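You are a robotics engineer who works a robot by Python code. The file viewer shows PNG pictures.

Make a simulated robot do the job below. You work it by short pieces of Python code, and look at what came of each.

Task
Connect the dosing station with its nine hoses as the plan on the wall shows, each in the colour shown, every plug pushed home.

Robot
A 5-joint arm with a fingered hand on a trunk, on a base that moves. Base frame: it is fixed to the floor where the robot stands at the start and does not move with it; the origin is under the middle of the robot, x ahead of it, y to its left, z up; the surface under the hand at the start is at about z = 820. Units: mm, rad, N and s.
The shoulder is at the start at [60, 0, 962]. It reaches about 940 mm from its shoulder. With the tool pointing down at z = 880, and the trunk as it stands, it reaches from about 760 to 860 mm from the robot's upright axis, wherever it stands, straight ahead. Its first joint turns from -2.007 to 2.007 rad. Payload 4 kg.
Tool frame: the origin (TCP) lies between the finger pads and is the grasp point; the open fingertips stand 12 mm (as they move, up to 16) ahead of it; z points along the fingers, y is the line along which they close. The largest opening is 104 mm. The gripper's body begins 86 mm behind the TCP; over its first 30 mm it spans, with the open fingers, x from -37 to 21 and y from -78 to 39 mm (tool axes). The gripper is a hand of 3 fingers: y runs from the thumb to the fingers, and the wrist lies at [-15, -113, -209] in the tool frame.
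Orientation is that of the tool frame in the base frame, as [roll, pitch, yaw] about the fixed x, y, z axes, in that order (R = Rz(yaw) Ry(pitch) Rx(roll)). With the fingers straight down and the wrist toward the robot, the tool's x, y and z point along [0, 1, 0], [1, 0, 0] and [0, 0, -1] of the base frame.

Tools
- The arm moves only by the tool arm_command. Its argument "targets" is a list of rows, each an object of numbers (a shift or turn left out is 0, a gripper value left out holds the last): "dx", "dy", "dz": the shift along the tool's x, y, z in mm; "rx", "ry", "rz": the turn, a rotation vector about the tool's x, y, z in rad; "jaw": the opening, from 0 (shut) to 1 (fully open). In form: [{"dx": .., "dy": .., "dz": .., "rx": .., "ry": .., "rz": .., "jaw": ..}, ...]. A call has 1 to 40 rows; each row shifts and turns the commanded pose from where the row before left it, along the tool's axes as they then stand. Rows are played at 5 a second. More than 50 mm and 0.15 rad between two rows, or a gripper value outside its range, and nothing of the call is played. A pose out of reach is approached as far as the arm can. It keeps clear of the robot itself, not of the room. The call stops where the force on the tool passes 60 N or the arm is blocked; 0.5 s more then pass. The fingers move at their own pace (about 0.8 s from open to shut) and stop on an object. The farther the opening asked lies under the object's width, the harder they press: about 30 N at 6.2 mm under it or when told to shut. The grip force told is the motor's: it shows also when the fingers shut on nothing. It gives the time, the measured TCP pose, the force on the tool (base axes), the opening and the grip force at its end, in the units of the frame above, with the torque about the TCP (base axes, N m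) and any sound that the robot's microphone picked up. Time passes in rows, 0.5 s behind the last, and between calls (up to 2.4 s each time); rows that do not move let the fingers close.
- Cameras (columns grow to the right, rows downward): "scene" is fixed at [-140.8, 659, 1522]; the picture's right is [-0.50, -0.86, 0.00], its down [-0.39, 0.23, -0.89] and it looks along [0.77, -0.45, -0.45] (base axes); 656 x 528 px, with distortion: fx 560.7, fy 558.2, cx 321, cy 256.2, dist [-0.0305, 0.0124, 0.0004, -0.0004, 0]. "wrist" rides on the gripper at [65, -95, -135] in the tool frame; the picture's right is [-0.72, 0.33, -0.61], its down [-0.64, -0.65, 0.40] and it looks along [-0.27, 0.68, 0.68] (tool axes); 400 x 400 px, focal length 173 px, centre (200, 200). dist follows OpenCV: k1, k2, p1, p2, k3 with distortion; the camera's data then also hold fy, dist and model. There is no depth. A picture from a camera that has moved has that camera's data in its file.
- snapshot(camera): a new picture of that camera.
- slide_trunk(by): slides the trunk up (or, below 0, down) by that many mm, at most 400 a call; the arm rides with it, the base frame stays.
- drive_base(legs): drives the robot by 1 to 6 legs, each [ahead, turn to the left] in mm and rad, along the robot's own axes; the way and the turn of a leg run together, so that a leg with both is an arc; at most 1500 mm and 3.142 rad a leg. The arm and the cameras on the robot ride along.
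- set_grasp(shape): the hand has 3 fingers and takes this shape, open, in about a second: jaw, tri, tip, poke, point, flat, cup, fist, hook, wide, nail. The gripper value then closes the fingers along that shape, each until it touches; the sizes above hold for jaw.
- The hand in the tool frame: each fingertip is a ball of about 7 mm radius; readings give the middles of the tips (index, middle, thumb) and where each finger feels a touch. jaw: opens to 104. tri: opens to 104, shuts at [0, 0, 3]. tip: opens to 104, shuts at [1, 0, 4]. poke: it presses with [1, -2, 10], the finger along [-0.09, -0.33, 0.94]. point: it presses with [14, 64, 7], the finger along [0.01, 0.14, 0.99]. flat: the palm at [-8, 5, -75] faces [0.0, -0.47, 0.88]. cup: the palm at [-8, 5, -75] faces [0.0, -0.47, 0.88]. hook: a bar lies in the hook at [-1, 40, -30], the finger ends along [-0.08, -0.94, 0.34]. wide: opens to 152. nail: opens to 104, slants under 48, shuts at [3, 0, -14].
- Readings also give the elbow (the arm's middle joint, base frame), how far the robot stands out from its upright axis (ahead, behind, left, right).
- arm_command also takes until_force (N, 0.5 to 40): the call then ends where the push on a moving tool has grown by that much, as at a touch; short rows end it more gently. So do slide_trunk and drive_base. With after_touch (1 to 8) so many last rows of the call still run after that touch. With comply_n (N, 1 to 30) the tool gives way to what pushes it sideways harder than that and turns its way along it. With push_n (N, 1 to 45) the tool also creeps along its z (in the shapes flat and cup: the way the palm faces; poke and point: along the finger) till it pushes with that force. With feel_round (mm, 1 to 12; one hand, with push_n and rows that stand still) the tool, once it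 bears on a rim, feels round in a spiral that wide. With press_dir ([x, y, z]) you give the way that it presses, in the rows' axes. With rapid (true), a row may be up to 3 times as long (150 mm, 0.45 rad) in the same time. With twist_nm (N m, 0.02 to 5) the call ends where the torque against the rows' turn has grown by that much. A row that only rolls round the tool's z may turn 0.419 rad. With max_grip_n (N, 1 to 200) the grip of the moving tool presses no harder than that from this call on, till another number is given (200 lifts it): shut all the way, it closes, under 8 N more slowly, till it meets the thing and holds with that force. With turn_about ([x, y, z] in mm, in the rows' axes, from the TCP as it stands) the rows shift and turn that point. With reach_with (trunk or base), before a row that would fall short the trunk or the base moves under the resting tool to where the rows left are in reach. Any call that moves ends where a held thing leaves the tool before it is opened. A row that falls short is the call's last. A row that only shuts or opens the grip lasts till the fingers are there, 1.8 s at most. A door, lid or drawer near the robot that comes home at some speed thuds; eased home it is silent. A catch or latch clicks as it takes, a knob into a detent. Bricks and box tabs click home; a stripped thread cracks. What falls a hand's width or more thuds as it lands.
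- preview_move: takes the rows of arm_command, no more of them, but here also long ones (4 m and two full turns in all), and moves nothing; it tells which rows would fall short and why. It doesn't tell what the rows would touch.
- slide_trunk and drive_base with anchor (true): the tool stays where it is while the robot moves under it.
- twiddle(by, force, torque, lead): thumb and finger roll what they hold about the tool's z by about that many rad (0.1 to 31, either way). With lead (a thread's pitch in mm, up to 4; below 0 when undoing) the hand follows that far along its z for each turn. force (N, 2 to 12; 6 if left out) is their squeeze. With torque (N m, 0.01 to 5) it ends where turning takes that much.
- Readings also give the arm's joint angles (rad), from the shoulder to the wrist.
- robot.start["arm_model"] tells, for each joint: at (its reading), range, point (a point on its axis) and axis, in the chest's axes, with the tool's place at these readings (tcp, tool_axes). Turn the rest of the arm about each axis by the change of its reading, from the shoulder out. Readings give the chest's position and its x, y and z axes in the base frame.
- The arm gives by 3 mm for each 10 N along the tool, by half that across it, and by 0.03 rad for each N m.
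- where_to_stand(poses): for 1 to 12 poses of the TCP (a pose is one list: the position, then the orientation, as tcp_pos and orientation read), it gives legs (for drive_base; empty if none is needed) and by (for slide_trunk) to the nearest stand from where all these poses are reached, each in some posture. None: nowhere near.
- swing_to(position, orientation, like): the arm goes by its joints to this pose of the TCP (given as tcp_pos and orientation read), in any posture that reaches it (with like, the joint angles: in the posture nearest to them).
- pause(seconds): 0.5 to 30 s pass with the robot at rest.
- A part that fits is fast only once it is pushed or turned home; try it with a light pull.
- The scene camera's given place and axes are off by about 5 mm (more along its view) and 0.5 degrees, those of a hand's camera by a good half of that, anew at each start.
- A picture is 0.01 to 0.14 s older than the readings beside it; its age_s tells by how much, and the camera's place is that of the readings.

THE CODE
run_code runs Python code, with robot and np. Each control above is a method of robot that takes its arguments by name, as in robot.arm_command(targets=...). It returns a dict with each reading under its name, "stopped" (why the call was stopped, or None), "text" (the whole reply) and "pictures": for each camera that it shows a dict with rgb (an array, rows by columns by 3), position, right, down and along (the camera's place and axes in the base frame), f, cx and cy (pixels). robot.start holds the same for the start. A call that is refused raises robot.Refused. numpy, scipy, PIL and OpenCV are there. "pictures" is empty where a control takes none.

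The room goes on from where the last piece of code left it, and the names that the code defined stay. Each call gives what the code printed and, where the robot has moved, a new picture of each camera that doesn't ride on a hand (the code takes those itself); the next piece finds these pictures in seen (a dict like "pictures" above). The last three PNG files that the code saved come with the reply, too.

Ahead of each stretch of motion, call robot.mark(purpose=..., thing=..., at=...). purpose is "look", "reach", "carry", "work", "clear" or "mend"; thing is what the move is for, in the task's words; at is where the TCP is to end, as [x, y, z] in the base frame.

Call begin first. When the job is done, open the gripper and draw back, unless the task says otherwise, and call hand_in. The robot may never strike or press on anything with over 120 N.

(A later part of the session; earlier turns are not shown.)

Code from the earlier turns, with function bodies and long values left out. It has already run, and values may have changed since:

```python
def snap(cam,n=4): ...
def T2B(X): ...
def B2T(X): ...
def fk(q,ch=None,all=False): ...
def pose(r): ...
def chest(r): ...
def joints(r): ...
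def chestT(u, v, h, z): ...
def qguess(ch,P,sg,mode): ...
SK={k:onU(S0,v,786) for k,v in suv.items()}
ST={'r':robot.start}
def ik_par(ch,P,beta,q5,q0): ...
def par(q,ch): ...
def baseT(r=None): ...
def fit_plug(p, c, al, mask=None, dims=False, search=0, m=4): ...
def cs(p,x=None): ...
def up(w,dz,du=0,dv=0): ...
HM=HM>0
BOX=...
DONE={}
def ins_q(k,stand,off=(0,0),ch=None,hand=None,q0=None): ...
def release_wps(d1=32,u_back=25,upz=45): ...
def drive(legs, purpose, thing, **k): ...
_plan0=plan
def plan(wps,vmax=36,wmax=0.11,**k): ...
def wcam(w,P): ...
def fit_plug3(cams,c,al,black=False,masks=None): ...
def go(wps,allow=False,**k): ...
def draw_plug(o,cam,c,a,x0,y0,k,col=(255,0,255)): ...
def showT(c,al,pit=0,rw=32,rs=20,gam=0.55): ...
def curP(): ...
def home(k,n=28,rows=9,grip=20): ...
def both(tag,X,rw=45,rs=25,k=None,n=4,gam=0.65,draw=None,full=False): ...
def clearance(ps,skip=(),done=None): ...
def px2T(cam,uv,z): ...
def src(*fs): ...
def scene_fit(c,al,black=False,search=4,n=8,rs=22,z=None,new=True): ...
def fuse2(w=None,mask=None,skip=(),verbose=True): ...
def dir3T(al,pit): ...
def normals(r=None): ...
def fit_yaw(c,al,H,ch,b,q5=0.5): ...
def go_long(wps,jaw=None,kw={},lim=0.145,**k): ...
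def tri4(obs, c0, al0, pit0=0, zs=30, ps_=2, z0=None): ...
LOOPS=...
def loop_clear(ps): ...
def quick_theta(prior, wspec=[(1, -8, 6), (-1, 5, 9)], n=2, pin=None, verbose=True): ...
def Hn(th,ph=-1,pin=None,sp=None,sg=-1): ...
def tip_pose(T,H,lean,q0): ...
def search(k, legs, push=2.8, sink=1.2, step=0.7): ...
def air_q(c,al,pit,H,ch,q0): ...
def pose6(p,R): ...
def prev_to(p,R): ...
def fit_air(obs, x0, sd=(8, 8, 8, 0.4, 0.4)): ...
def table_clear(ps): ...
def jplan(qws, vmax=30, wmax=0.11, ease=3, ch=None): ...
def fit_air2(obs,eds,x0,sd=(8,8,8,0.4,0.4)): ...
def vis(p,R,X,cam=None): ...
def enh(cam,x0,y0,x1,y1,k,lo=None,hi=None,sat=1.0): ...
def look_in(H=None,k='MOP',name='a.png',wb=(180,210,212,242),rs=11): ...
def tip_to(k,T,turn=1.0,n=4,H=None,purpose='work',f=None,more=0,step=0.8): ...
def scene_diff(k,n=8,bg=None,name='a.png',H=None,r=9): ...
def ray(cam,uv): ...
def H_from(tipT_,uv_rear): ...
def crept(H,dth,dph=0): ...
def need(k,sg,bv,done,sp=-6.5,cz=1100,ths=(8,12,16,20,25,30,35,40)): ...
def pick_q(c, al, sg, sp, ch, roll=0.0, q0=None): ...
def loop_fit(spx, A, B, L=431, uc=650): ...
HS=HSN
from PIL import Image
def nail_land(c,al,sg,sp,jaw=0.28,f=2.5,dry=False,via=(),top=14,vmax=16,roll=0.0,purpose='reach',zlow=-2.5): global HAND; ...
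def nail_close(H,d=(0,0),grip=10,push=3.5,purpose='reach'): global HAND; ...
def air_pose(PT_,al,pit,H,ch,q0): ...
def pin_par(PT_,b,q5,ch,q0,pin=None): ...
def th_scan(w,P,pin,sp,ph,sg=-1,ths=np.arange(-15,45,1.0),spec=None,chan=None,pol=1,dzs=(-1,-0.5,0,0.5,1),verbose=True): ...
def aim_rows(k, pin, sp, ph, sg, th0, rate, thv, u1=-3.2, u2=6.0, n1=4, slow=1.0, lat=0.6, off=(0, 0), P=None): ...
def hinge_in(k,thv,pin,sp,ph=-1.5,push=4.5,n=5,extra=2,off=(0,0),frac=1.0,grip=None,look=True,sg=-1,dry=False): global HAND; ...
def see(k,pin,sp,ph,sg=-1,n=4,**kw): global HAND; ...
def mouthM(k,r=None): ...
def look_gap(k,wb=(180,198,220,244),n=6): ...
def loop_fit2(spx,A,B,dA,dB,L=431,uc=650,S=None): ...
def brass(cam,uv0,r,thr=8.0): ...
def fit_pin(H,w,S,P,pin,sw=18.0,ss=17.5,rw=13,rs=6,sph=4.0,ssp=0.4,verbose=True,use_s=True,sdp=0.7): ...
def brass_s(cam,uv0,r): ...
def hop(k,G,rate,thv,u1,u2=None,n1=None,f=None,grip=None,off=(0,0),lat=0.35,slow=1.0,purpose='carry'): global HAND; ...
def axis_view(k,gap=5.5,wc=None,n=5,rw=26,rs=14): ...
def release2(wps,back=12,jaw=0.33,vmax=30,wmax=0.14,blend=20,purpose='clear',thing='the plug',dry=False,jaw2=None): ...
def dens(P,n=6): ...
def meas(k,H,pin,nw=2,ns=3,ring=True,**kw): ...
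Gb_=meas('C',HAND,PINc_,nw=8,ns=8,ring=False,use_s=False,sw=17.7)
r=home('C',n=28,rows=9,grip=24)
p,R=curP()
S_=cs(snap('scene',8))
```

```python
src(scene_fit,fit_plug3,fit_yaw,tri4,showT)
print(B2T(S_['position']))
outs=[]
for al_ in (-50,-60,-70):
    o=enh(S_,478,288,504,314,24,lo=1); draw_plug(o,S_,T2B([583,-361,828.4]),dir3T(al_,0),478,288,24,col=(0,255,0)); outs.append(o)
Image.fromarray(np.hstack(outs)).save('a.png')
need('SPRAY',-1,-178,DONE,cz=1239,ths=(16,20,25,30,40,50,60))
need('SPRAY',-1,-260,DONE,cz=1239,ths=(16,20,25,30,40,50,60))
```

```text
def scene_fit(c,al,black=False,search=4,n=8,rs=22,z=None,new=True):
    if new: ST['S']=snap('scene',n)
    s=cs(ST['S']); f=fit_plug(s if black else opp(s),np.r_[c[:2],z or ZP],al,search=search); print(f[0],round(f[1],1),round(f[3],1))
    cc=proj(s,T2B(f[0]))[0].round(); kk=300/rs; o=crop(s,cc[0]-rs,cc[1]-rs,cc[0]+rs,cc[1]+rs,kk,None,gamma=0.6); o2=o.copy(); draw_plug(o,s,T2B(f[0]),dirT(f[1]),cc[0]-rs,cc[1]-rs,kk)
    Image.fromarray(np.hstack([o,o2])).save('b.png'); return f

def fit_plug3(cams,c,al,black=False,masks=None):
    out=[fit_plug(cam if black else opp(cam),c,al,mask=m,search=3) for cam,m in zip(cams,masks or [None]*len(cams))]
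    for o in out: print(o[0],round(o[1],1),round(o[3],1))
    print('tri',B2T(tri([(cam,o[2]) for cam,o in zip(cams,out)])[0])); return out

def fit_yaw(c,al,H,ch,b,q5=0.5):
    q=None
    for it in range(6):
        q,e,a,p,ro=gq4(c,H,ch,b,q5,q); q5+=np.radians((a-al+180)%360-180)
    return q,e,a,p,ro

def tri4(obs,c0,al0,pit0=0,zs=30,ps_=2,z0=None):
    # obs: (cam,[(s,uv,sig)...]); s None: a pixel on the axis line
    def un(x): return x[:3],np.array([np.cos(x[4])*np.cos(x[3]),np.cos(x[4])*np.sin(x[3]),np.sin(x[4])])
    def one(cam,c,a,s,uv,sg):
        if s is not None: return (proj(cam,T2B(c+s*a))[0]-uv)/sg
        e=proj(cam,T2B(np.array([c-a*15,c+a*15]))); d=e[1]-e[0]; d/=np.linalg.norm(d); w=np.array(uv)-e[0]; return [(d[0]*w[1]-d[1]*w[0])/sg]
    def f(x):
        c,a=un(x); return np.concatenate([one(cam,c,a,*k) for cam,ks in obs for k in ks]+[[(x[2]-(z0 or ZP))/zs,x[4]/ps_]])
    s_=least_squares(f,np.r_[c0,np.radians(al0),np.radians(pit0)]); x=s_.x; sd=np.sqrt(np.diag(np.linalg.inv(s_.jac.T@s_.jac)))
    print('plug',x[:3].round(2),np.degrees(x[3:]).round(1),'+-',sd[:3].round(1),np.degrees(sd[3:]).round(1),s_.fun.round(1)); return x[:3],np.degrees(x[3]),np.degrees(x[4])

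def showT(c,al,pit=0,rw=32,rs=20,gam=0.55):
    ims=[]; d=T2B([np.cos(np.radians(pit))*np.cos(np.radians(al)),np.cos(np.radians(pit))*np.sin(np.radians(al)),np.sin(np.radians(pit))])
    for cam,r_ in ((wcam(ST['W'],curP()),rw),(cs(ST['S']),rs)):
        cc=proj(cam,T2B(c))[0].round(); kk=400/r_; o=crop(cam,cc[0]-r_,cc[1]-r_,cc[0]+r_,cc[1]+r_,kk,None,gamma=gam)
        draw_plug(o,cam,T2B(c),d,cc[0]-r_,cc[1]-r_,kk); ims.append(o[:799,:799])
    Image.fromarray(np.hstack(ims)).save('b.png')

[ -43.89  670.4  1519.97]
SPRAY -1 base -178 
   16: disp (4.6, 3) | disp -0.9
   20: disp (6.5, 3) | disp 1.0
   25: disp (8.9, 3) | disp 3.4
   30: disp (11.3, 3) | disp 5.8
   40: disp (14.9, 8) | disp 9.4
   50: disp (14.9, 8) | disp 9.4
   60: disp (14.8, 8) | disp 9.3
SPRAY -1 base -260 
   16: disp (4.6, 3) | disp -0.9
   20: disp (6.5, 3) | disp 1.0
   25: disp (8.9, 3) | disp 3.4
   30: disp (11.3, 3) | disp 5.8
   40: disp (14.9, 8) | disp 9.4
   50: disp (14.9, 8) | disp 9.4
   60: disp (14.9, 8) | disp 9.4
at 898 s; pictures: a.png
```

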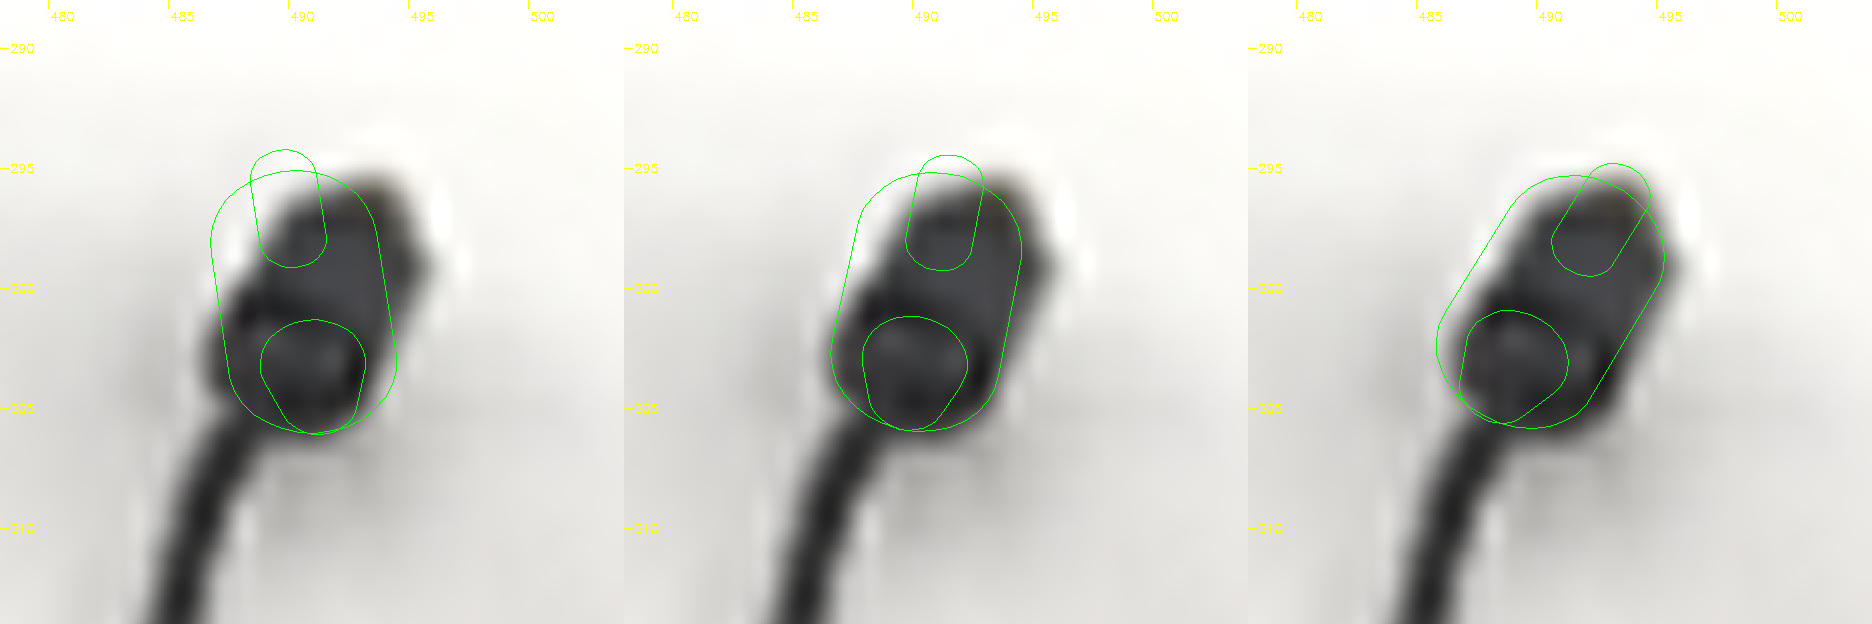

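```python
f_=scene_fit([581,-360],-69,black=True)
c2R_=np.array(f_[0]); al2R_=f_[1]
for bv in (-178,-220,-250,-280,-310,-340,-370):
    ch_=chestT(105,bv,90.8,1239)
    try:
        q,H=pick_q(c2R_,al2R_,-1,-6,ch_); print(bv,q.round(2),'theta',np.degrees(np.arcsin(H['a'][2])).round(1),H['a'].round(2),clearance([fk(q,ch_)]),loop_clear([fk(q,ch_)]),table_clear([fk(q,ch_)]))
    except AssertionError as e: print(bv,'no',e)
print({k:v[::4].round(0).tolist() for k,v in LOOPS.items() if k in('D-MOP','B-BASIN') or 'MOP' in k or 'BASIN' in k}); print(LOOPS.keys())
print({k:v for k,v in SK.items()}); print(BOX)
```

```text
[ 580.6 -359.9  828.4] -69.1 8.0
-178 no (array([ 1.95,  1.2 ,  1.98, -1.04, -1.07]), np.float64(33.840124957509644))
-220 [ 1.95  1.16  2.02 -0.97 -0.98] theta 42.1 [-0.74  0.    0.67] {} {} (0.6, 8, 0)
-250 [ 1.9   1.13  2.04 -0.91 -0.9 ] theta 37.2 [-0.8 -0.   0.6] {} {} (0.6, 8, 0)
-280 [ 1.84  1.11  2.06 -0.86 -0.82] theta 32.8 [-0.84 -0.    0.54] {} {} (0.6, 8, 0)
-310 [ 1.79  1.09  2.07 -0.81 -0.74] theta 28.8 [-0.88  0.    0.48] {} {} (0.7, 8, 0)
-340 [ 1.73  1.08  2.08 -0.77 -0.66] theta 25.1 [-0.91  0.    0.42] {} {} (0.7, 8, 0)
-370 [ 1.68  1.07  2.08 -0.74 -0.58] theta 21.7 [-0.93  0.    0.37] {} {} (0.7, 8, 0)
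{'D-MOP': [[737.0, -118.0, 880.0], [678.0, -150.0, 862.0], [639.0, -200.0, 855.0], [633.0, -257.0, 885.0], [642.0, -309.0, 926.0], [661.0, -358.0, 972.0], [712.0, -396.0, 1010.0]], 'B-BASIN': [[735.0, -118.0, 966.0], [698.0, -130.0, 960.0], [678.0, -175.0, 956.0], [670.0, -260.0, 962.0], [670.0, -353.0, 981.0], [692.0, -440.0, 1002.0], [735.0, -477.0, 1010.0]]}
dict_keys(['blue', 'yellow', 'red', 'D-MOP', 'B-BASIN'])
{'WC': array([770.13, 482.03, 895.66]), 'KITCHEN': array([769.67, 402.12, 895.66]), 'SINKS': array([769.21, 322.19, 895.66]), 'GLASS': array([768.75, 242.29, 895.67]), '1': array([768.33, 122.17, 965.54]), '2': array([767.93,  52.35, 965.54]), '3': array([768.33, 122.2 , 880.45]), '4': array([767.93,  52.37, 880.44]), 'WATER': array([767.64,   2.4 , 920.54]), 'A': array([767.35, -47.65, 965.54]), 'B': array([ 766.95, -117.5 ,  965.54]), 'C': array([767.35, -47.64, 880.43]), 'D': array([ 766.95, -117.5 ,  880.46]), 'MAINS': array([ 766.28, -232.51, 1098.35]), 'SPRAY': array([ 766.14, -237.52, 1010.47]), 'FOAM': array([ 765.69, -316.9 , 1010.46]), 'MOP': array([ 765.22, -397.02, 1010.46]), 'BASIN': array([ 764.76, -476.96, 1010.46])}
{'can': ([769, 201, 820], [890, 521, 1016]), 'dos': ([767, -169, 820], [890, 171, 1080]), 'disp': ([765, -520, 962], [890, -200, 1070]), 'mains': ([766, -268, 1070], [890, -202, 1143]), 'tray': ([765, -520, 820], [890, -200, 828]), 'wall': ([885, -2000, 0], [990, 2000, 3000]), 'cap0': ([800, 464, 1016], [850, 500, 1042]), 'cap1': ([800, 384, 1016], [850, 420, 1042]), 'cap2': ([800, 304, 1016], [850, 340, 1042]), 'cap3': ([800, 224, 1016], [850, 260, 1042])}
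at 898 s; pictures: b.png
```

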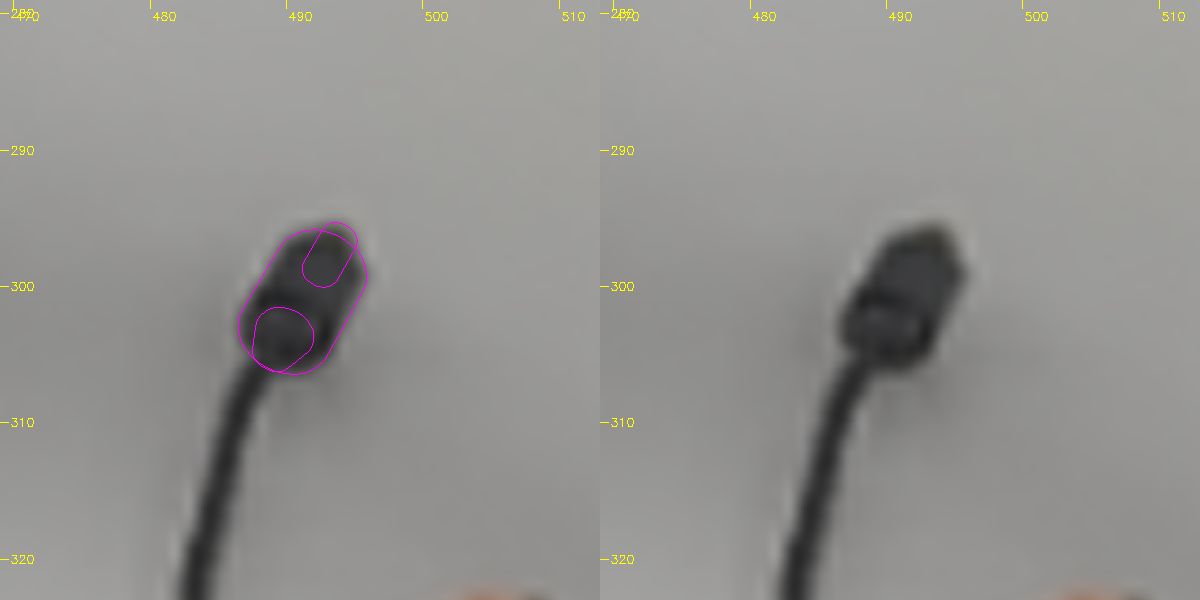

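```python
bv_=-345; b0_=baseT(); print(b0_)
ch1_=chestT(105,bv_,90.75,1239); qp_,Hp_=pick_q(c2R_,al2R_,-1,-6,ch1_); print(qp_,np.degrees(np.arcsin(Hp_['a'][2])))
# hover joints (same joints before/after the drive)
gp_=par(qp_,ch1_); qh_,e=ik_par(ch1_,up(gp_,45,-6)[:3],gp_[3],gp_[4],qp_)
ch0_=chest(ST['r']); gh_=par(qh_,ch0_); print('hover before drive',B2T(gh_[:3]),gh_[3:])
pd_=[fk(qh_,chestT(105,v,90.75,1239)) for v in np.linspace(-178,bv_,12)]; print('drive',clearance(pd_),loop_clear(pd_),table_clear(pd_))
g0_=par(joints(ST['r']),ch0_); print(B2T(g0_[:3]),g0_[3:]); R=pose(ST['r'])[1]; print('tool axes T',B2T(R[:,0]),B2T(R[:,1]),B2T(R[:,2]))
print(loop_clear([curP()]))
for th_ in (25,35,45,55,62):
    H_=Hn(th_,ph=0,sp=-6.5,sg=-1)
    try:
        qq=[ins_q('SPRAY',s,ch=ch1_,hand=H_) for s in (60,30,10,-14)]; print(th_,qq[-1].round(2),loop_clear([fk(q,ch1_) for q in qq]),clearance([fk(q,ch1_) for q in qq]))
    except AssertionError as e: print(th_,'no')
print([ (i,HS[i].round(0).tolist()) for i in range(len(HS))])
```

```text
(np.float64(100.29208684212821), np.float64(-175.1045325422818), np.float64(90.7206866700324), np.float64(1239.1))
[ 1.72  1.07  2.08 -0.77 -0.65] 24.554232876175316
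hover before drive [ 573.27 -192.04  862.81] [ 2.38 -0.65]
drive {} {'D-MOP': (15.1, 4, 7)} (45.7, 8, 0)
[760.24 -40.23 868.91] [2.74 2.03]
tool axes T [ 0.85 -0.38  0.36] [-0.03 -0.72 -0.69] [ 0.52  0.58 -0.63]
{'D-MOP': (5.9, 6, 0), 'B-BASIN': (16.4, 13, 0)}
25 [ 1.46  0.89  1.39  0.52 -1.71] {} {'dos': (15.3, 7), 'disp': (3.9, 3), 'mains': (22.3, 12)}
35 [ 1.46  0.83  1.54  0.29 -1.83] {} {'dos': (24.2, 5), 'disp': (8.7, 3)}
45 [ 1.46  0.8   1.66  0.08 -1.95] {'B-BASIN': (26.6, 4, 1)} {'disp': (9.9, 8)}
55 [ 1.46  0.79  1.75 -0.12 -2.11] {'B-BASIN': (21.0, 4, 1)} {'disp': (9.9, 8)}
62 [ 1.46  0.8   1.8  -0.25 -2.23] {'B-BASIN': (14.9, 4, 1)} {'disp': (9.9, 8)}
[(0, [3.0, 12.0, -14.0, 7.0]), (1, [-10.0, 2.0, -34.0, 9.0]), (2, [5.0, 27.0, -26.0, 9.0]), (3, [-12.0, 24.0, -38.0, 10.0]), (4, [8.0, 42.0, -42.0, 10.0]), (5, [-13.0, 30.0, -55.0, 10.0]), (6, [12.0, 30.0, -72.0, 12.0]), (7, [-15.0, 30.0, -72.0, 13.0]), (8, [3.0, -14.0, -15.0, 8.0]), (9, [3.0, -38.0, -20.0, 10.0]), (10, [4.0, -36.0, -45.0, 12.0]), (11, [4.0, -25.0, -65.0, 19.0]), (12, [-8.0, -10.0, -100.0, 23.0]), (13, [-8.0, -30.0, -112.0, 24.0]), (14, [-8.0, 15.0, -88.0, 21.0]), (15, [-15.0, -113.0, -209.0, 42.0]), (16, [67.0, -101.0, -141.0, 15.0]), (17, [40.0, -92.0, -146.0, 8.0]), (18, [15.0, -86.0, -173.0, 3.0]), (19, [14.0, -80.0, -178.0, 3.0]), (20, [11.0, -74.0, -182.0, 3.0]), (21, [6.0, -69.0, -186.0, 3.0]), (22, [-0.0, -66.0, -189.0, 3.0]), (23, [-7.0, -63.0, -191.0, 3.0]), (24, [-15.0, -62.0, -191.0, 3.0]), (25, [-23.0, -63.0, -191.0, 3.0]), (26, [-30.0, -66.0, -189.0, 3.0]), (27, [-36.0, -69.0, -186.0, 3.0]), (28, [-41.0, -74.0, -182.0, 3.0]), (29, [-44.0, -80.0, -178.0, 3.0]), (30, [-45.0, -86.0, -173.0, 3.0]), (31, [-44.0, -93.0, -169.0, 3.0]), (32, [-41.0, -98.0, -164.0, 3.0]), (33, [-36.0, -103.0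, -161.0, 3.0]), (34, [-30.0, -107.0, -158.0, 3.0]), (35, [-23.0, -110.0, -156.0, 3.0]), (36, [-15.0, -110.0, -155.0, 3.0]), (37, [-7.0, -110.0, -156.0, 3.0]), (38, [-0.0, -107.0, -158.0, 3.0]), (39, [6.0, -103.0, -161.0, 3.0]), (40, [11.0, -98.0, -164.0, 3.0]), (41, [14.0, -93.0, -169.0, 3.0]), (42, [15.0, -65.0, -145.0, 3.0]), (43, [14.0, -59.0, -150.0, 3.0]), (44, [11.0, -53.0, -154.0, 3.0]), (45, [6.0, -48.0, -158.0, 3.0]), (46, [-0.0, -45.0, -161.0, 3.0]), (47, [-7.0, -42.0, -163.0, 3.0]), (48, [-15.0, -41.0, -163.0, 3.0]), (49, [-23.0, -42.0, -163.0, 3.0]), (50, [-30.0, -45.0, -161.0, 3.0]), (51, [-36.0, -48.0, -158.0, 3.0]), (52, [-41.0, -53.0, -154.0, 3.0]), (53, [-44.0, -59.0, -150.0, 3.0]), (54, [-45.0, -65.0, -145.0, 3.0]), (55, [-44.0, -72.0, -141.0, 3.0]), (56, [-41.0, -77.0, -136.0, 3.0]), (57, [-36.0, -82.0, -133.0, 3.0]), (58, [-30.0, -86.0, -130.0, 3.0]), (59, [-23.0, -89.0, -128.0, 3.0]), (60, [-15.0, -89.0, -127.0, 3.0]), (61, [-7.0, -89.0, -128.0, 3.0]), (62, [-0.0, -86.0, -130.0, 3.0]), (63, [6.0, -82.0, -133.0, 3.0]), (64, [11.0, -77.0, -136.0, 3.0]), (65, [14.0, -72.0, -141.0, 3.0]), (66, [9.0, -56.0, -132.0, 3.0]), (67, [8.0, -51.0, -136.0, 3.0]), (68, [6.0, -46.0, -140.0, 3.0]), (69, [2.0, -42.0, -143.0, 3.0]), (70, [-3.0, -39.0, -145.0, 3.0]), (71, [-9.0, -37.0, -146.0, 3.0]), (72, [-15.0, -37.0, -147.0, 3.0]), (73, [-21.0, -37.0, -146.0, 3.0]), (74, [-27.0, -39.0, -145.0, 3.0]), (75, [-32.0, -42.0, -143.0, 3.0]), (76, [-36.0, -46.0, -140.0, 3.0]), (77, [-38.0, -51.0, -136.0, 3.0]), (78, [-39.0, -56.0, -132.0, 3.0]), (79, [-38.0, -61.0, -129.0, 3.0]), (80, [-36.0, -65.0, -125.0, 3.0]), (81, [-32.0, -69.0, -122.0, 3.0]), (82, [-27.0, -72.0, -120.0, 3.0]), (83, [-21.0, -74.0, -119.0, 3.0]), (84, [-15.0, -75.0, -118.0, 3.0]), (85, [-9.0, -74.0, -119.0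, 3.0]), (86, [-3.0, -72.0, -120.0, 3.0]), (87, [2.0, -69.0, -122.0, 3.0]), (88, [6.0, -65.0, -125.0, 3.0]), (89, [8.0, -61.0, -129.0, 3.0])]
at 898 s; pictures: none, as the robot has not moved
```

```python
def W_(u,v,z,b,q5): return np.r_[T2B([u,v,z]),b,q5]
gh_=par(qh_,ch0_)
for dv_ in (0,10,20):
    wps_=[W_(738,-42,873,2.74,2.03),W_(700,-46+dv_,893,2.74,2.03),W_(630,-50+dv_,905,2.7,1.9),W_(575,-130,905,2.5,0.4),gh_+np.r_[T2B([-8,0,12]),0,0]]
    qs,ps=plan(wps_,vmax=26,wmax=0.135,blend=20,ease=2.5)
    print(dv_,len(ps),clearance(ps[1:],skip=('C',)),loop_clear(ps),table_clear(ps))
print(np.array([np.r_[B2T(p),q[4]*100] for (p,R),q in zip(ps,qs)]).round(0).astype(int).tolist())
```

```text
0 27 {'plug D': (5.1, 4), 'plug B': (20.2, 12)} {'D-MOP': (8.5, 6, 0), 'B-BASIN': (17.2, 13, 0)} (40.5, 4, 0)
10 27 {'plug D': (6.6, 4), 'plug B': (20.7, 12)} {'D-MOP': (8.5, 6, 0), 'B-BASIN': (17.2, 13, 0)} (40.5, 4, 0)
20 27 {'plug D': (7.4, 4), 'plug B': (21.1, 12)} {'D-MOP': (8.6, 6, 0), 'B-BASIN': (17.2, 13, 0)} (40.5, 4, 0)
[[754, -41, 870, 203], [738, -40, 874, 203], [717, -33, 884, 203], [694, -27, 893, 201], [669, -28, 898, 197], [645, -29, 902, 192], [629, -37, 905, 180], [622, -45, 905, 167], [617, -54, 905, 154], [612, -63, 905, 141], [607, -71, 905, 128], [603, -80, 905, 115], [598, -89, 905, 102], [593, -97, 905, 89], [588, -106, 905, 76], [584, -114, 905, 63], [580, -123, 904, 50], [576, -131, 903, 38], [574, -139, 900, 25], [572, -147, 897, 12], [571, -154, 893, -1], [570, -162, 889, -14], [569, -170, 886, -27], [568, -177, 882, -40], [566, -185, 878, -53], [566, -190, 876, -62], [565, -192, 875, -65]]
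at 898 s; pictures: none, as the robot has not moved
```

```python
wps_=[W_(738,-42,873,2.74,2.03),W_(700,-36,893,2.74,2.03),W_(630,-40,905,2.7,1.9),W_(575,-130,905,2.5,0.4),gh_+np.r_[T2B([-8,0,12]),0,0]]
CUR=dict(name='black hose for OUT C, second plug',k='SPRAY',sg=-1)
r=release2(wps_,back=12,jaw=0.22,vmax=26,wmax=0.135,blend=20,purpose='clear',thing='black plug in OUT C',jaw2=0.28)
print(r['stopped'])
if not r['stopped']:
    r=drive([[bv_-baseT()[1],0]],'reach',CUR['name'])
    both('hover',T2B(c2R_),n=8,full=True)
```

```text
{'plug D': (9.9, 4), 'plug C': (1.0, 0)} {} 30 0.13 [ 565.27 -192.04  874.81]
t 903.8 stop None tcpT [ 564.87 -189.45  875.5 ] F_T [-0.68  0.21  0.5 ] Tq [-0.   -0.02 -0.01] w 28.8 gf 0.0 tips [[2.0, 23.4, -14.2], [-9.5, -4.1, -48.3], [2.0, -21.6, -15.3]] q [ 1.72  0.89  2.23 -0.75 -0.65] base [ 104.14 -178.33] 90.7 cz 1238.2 {"joints allow a turn about the tool's z of": [0.0, 0.0]}
  err [-0.4   2.59  0.69]
None
t 905.5 stop None tcpT [ 568.15 -361.07  874.1 ] F_T [ 0.08 -0.82  0.7 ] Tq [ 0.02 -0.   -0.04] w 28.8 gf 0.0 tips [[2.0, 23.4, -14.2], [-9.5, -4.1, -48.3], [2.0, -21.6, -15.3]] q [ 1.72  0.89  2.23 -0.75 -0.65] base [ 105.08 -346.15] 90.8 cz 1238.9 {}
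planned [ 105.14 -344.99   90.7  1238.2 ] got [ 105.87 -347.59   90.8  1238.9 ]
at 906 s; pictures: scene, b.png, a.png
```

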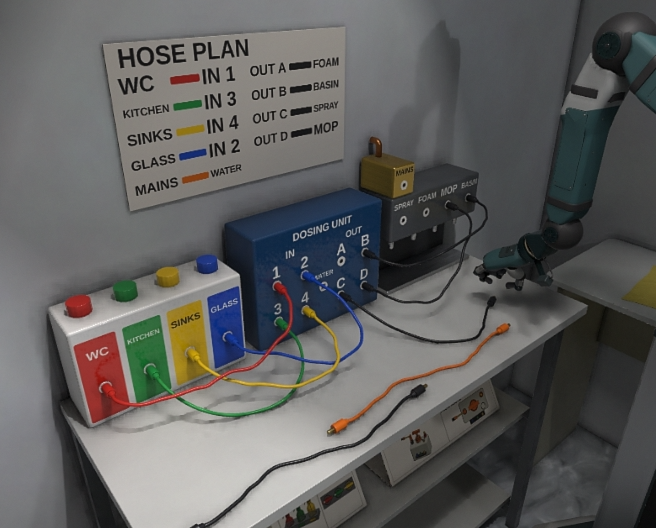

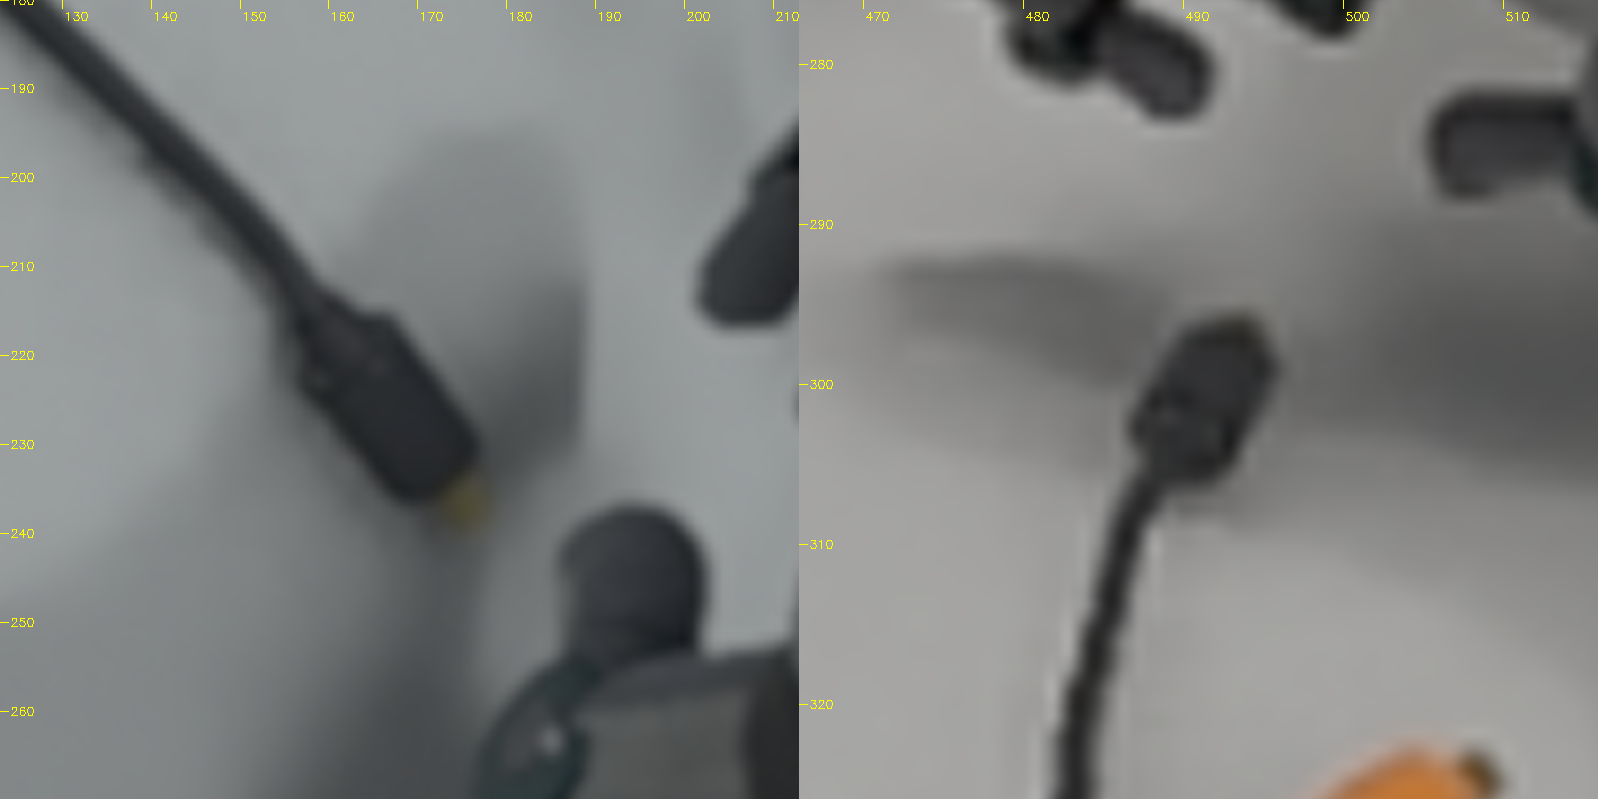

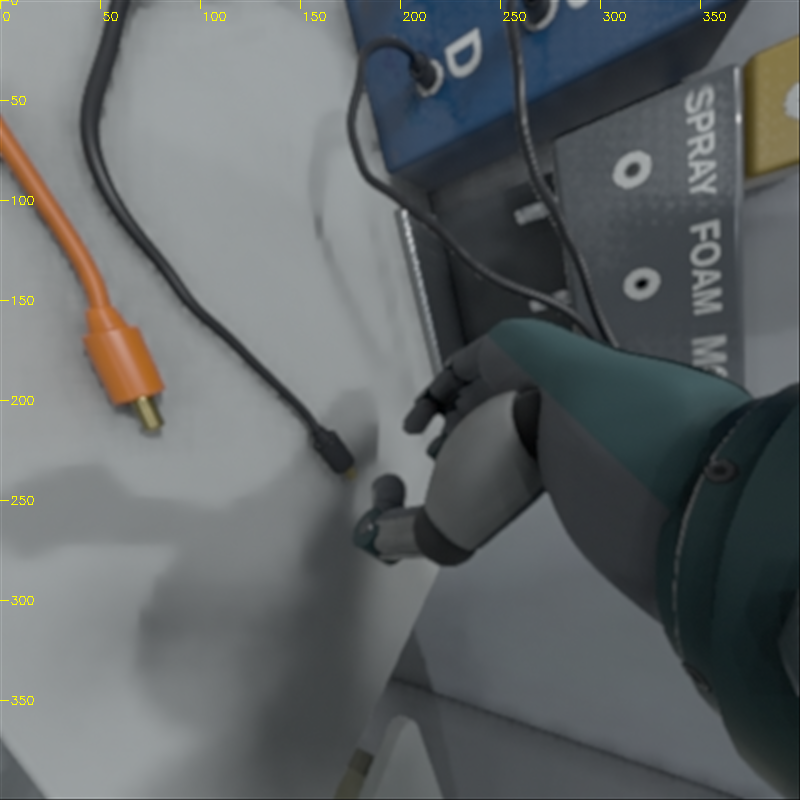

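```python
P_=fuse2(mask=HM,skip=tuple(DONE)); Wc_=wcam(ST['W'],curP()); Sc_=cs(ST['S'])
fw_=fit_plug(Wc_,c2R_,al2R_,search=4); print(fw_[0],fw_[1],fw_[3])
fs_=fit_plug(Sc_,c2R_,al2R_,search=3); print(fs_[0],fs_[1],fs_[3])
c_,al_,pit_=tri4([(Wc_,[(0,fw_[2],0.4),(19.5,(175.7,237.0),0.5),(None,(156.3,213.4),0.5)]),(Sc_,[(0,fs_[2],0.3),(21,(493.8,296.3),0.5)])],c2R_,al2R_)
showT(c_,al_,pit_,rw=24,rs=12)
q,H=pick_q(c_,al_,-1,-6,chest(ST['r'])); p,R=fk(q,chest(ST['r'])); X=B2T(p+HS[:,:3]@R.T); print('cam',X[16],'min z',np.sort(X[:,2]-HS[:,3])[:8].round(0),np.argsort(X[:,2]-HS[:,3])[:8])
```

```text
fuse ['SPRAY', 'FOAM'] shift [0.22 0.11 0.65] res/sg [ 0.3  0.8  0.1 -1.3] vs reading [ 0.04 -0.3   0.83] []
[ 580.04 -360.56  828.4 ] -65.43123687218106 6.504477776335421
[ 580.34 -359.6   828.4 ] -69.35644777211324 10.520731620255567
plug [ 581.47 -361.47  826.91] [-71.9   8.1] +- [1.  0.8 1. ] [2.2 2.9] [-0.   0.4  0.2 -0.5  0.2 -0.   0.3  0.4  0.2 -0.   0.1]
cam [ 451.8  -284.87  920.43] min z [819. 820. 822. 828. 841. 841. 843. 844.] [ 8  0  9  2  4  1 10  3]
at 906 s; pictures: b.png
```

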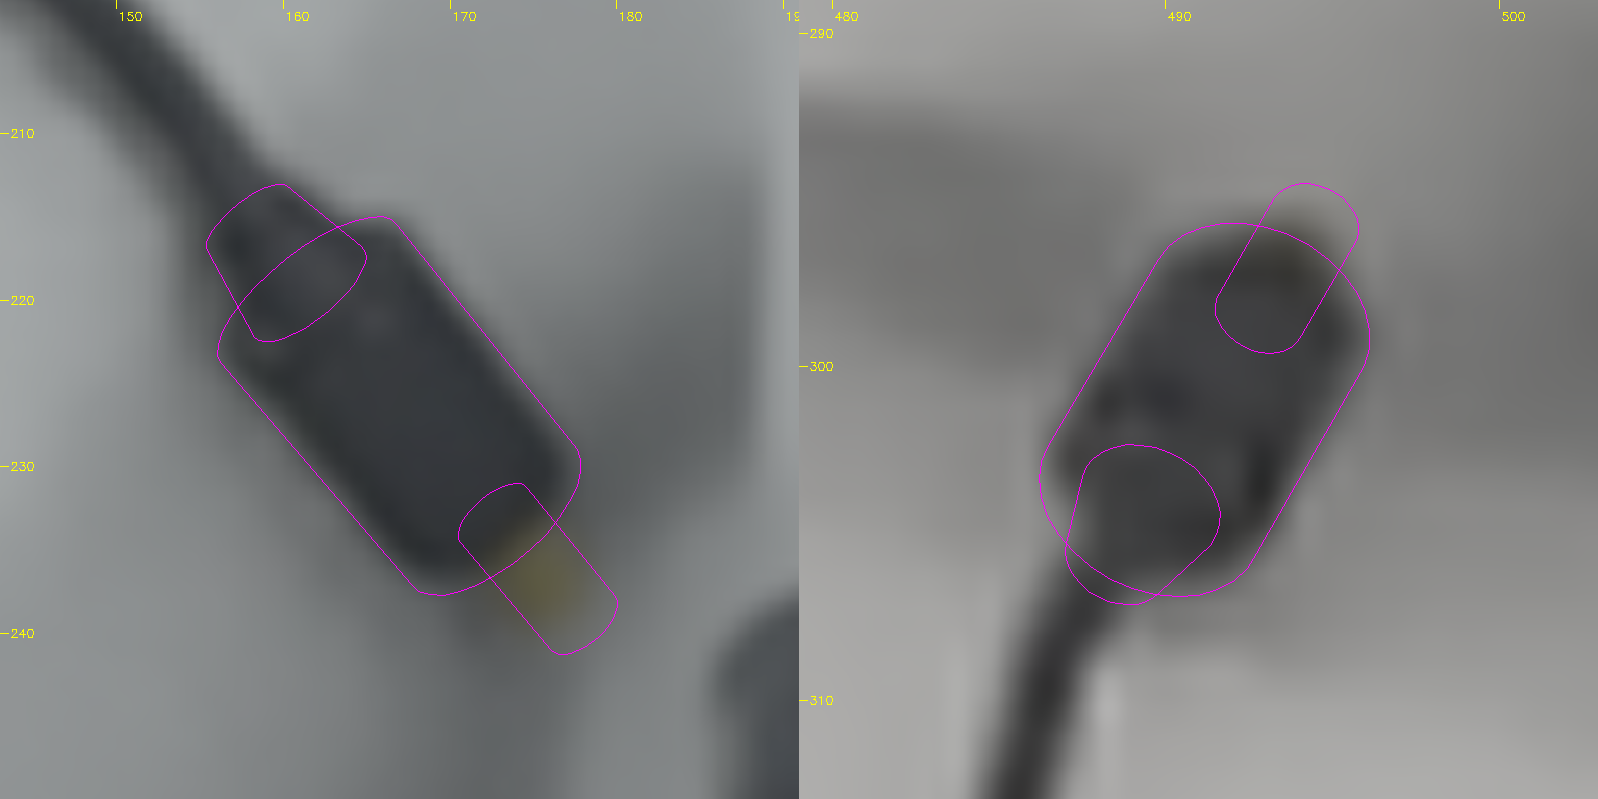

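```python
c_=np.array([580.4,-360.3,828.4]); al_=-68.5
H_=nail_land(c_,al_,-1,-6.0,jaw=0.28)
showT(c_,al_,0,rw=30,rs=16)
```

```text
[ 1.72  1.08  2.08 -0.78 -0.66] 11 theta 25.0 {} {} every row is in reach
t 909.6 stop stopped in row 11: the force on the tool changed by as much as was asked; the commanded pose now lies on the row's line, as far along as the tool got tcpT [ 581.63 -360.93  816.5 ] F_T [-0.25  0.34  0.8 ] Tq [ 0.04 -0.03  0.02] w 28.9 gf 0.2 tips [[2.0, 23.4, -14.2], [-9.5, -4.1, -48.3], [2.0, -21.6, -15.3]] q [ 1.72  1.08  2.08 -0.78 -0.66] base [ 105.01 -345.94] 90.8 cz 1239.0 {'touch': [[5.4, 17.9, -5.8], None, None], "joints allow a turn about the tool's z of": [0.0, 0.0], 'stopped in row 11': "the force on the tool changed by as much as was asked; the commanded pose now lies on the row's line, as far along as the tool got"}
fuse ['SPRAY', 'FOAM'] shift [0.39 0.29 0.25] res/sg [-0.5  1.2  0.8 -2.4] vs reading [ 0.88 -0.23  0.14] []
plug in tool [ -3.57  -1.61 -11.33] want [ -2.84  -1.6  -11.87] tips T [[ 601.41 -345.36  828.75]
 [ 574.18 -351.67  864.39]
 [ 559.32 -361.31  829.55]]
at 910 s; pictures: scene, b.png
```

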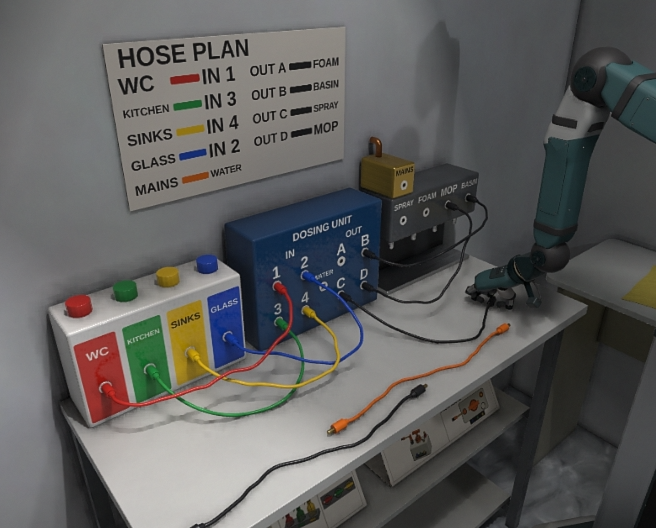

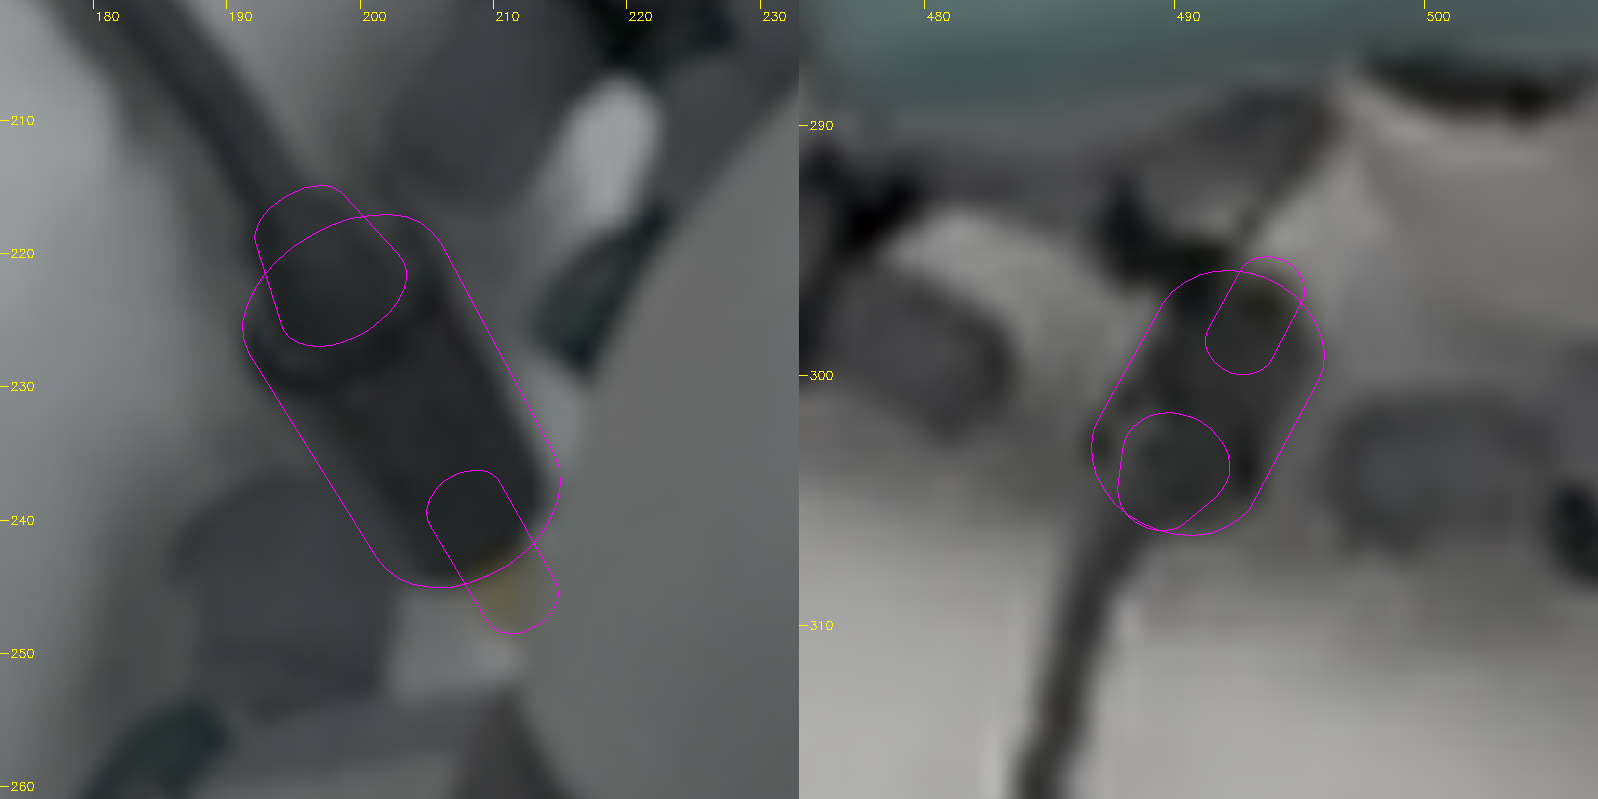

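```python
r=nail_close(H_,d=(-0.3,0),grip=10)
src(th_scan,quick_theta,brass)
```

```text
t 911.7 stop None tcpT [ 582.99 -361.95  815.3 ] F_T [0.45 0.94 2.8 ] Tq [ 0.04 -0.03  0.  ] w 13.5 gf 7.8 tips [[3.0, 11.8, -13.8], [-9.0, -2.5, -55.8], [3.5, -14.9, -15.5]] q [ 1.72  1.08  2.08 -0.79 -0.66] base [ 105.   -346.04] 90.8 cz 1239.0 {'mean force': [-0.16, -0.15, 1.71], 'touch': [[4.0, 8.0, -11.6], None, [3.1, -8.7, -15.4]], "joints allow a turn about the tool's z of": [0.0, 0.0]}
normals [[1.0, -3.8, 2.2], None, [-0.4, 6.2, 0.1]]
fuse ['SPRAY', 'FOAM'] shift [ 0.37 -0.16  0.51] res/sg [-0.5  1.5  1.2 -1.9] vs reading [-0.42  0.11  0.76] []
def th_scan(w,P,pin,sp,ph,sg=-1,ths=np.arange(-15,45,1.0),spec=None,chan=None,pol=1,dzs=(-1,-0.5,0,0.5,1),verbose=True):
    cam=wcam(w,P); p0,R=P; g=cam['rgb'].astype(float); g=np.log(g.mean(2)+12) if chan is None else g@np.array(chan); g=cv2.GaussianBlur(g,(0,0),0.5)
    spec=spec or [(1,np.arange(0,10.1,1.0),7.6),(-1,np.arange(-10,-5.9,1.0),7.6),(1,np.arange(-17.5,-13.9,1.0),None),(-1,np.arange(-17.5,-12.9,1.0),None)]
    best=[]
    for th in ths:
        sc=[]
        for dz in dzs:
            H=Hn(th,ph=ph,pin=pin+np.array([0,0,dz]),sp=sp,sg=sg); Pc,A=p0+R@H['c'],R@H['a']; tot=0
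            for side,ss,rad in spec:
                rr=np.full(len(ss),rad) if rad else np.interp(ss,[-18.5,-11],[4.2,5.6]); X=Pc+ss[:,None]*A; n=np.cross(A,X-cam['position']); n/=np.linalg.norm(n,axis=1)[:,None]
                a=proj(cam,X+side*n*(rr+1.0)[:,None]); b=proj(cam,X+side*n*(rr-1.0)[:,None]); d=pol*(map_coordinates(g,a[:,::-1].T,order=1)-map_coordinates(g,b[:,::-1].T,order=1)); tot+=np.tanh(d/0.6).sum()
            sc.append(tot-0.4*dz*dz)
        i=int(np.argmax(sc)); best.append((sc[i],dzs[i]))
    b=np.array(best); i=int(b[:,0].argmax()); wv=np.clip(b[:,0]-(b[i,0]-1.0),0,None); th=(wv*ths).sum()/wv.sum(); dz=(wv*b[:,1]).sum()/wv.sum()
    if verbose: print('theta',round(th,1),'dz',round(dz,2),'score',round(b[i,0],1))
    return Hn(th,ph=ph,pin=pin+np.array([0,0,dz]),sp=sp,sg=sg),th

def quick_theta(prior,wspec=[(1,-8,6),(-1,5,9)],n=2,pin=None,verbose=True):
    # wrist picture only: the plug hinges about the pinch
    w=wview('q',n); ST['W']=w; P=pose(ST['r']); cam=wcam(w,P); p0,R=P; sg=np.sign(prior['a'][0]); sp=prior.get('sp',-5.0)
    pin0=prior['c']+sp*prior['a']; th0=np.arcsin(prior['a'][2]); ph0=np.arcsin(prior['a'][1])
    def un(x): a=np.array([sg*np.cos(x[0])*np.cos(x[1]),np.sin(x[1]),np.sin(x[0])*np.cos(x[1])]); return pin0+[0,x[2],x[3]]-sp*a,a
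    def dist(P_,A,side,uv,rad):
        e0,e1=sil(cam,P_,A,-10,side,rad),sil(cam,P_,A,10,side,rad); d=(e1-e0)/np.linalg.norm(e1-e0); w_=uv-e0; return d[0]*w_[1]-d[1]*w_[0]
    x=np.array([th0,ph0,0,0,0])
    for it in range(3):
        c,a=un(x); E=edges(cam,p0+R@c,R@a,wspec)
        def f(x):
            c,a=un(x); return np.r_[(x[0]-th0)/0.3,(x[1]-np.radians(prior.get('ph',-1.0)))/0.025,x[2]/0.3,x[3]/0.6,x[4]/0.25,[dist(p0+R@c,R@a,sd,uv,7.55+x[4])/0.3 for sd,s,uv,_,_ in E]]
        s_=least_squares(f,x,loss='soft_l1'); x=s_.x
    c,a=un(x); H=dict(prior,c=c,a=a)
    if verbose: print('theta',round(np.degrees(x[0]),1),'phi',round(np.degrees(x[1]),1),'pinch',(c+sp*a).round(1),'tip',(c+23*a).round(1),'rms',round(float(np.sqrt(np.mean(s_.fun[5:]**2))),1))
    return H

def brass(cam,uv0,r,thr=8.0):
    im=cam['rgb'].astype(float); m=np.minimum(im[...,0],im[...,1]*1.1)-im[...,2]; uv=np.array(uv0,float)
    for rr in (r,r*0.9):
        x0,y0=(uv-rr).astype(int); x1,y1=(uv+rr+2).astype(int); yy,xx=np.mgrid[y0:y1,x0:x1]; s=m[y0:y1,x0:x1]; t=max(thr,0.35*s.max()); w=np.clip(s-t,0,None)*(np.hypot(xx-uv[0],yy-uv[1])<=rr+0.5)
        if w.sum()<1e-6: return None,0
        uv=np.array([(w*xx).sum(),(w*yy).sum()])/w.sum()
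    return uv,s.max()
at 912 s; pictures: scene, b.png
```

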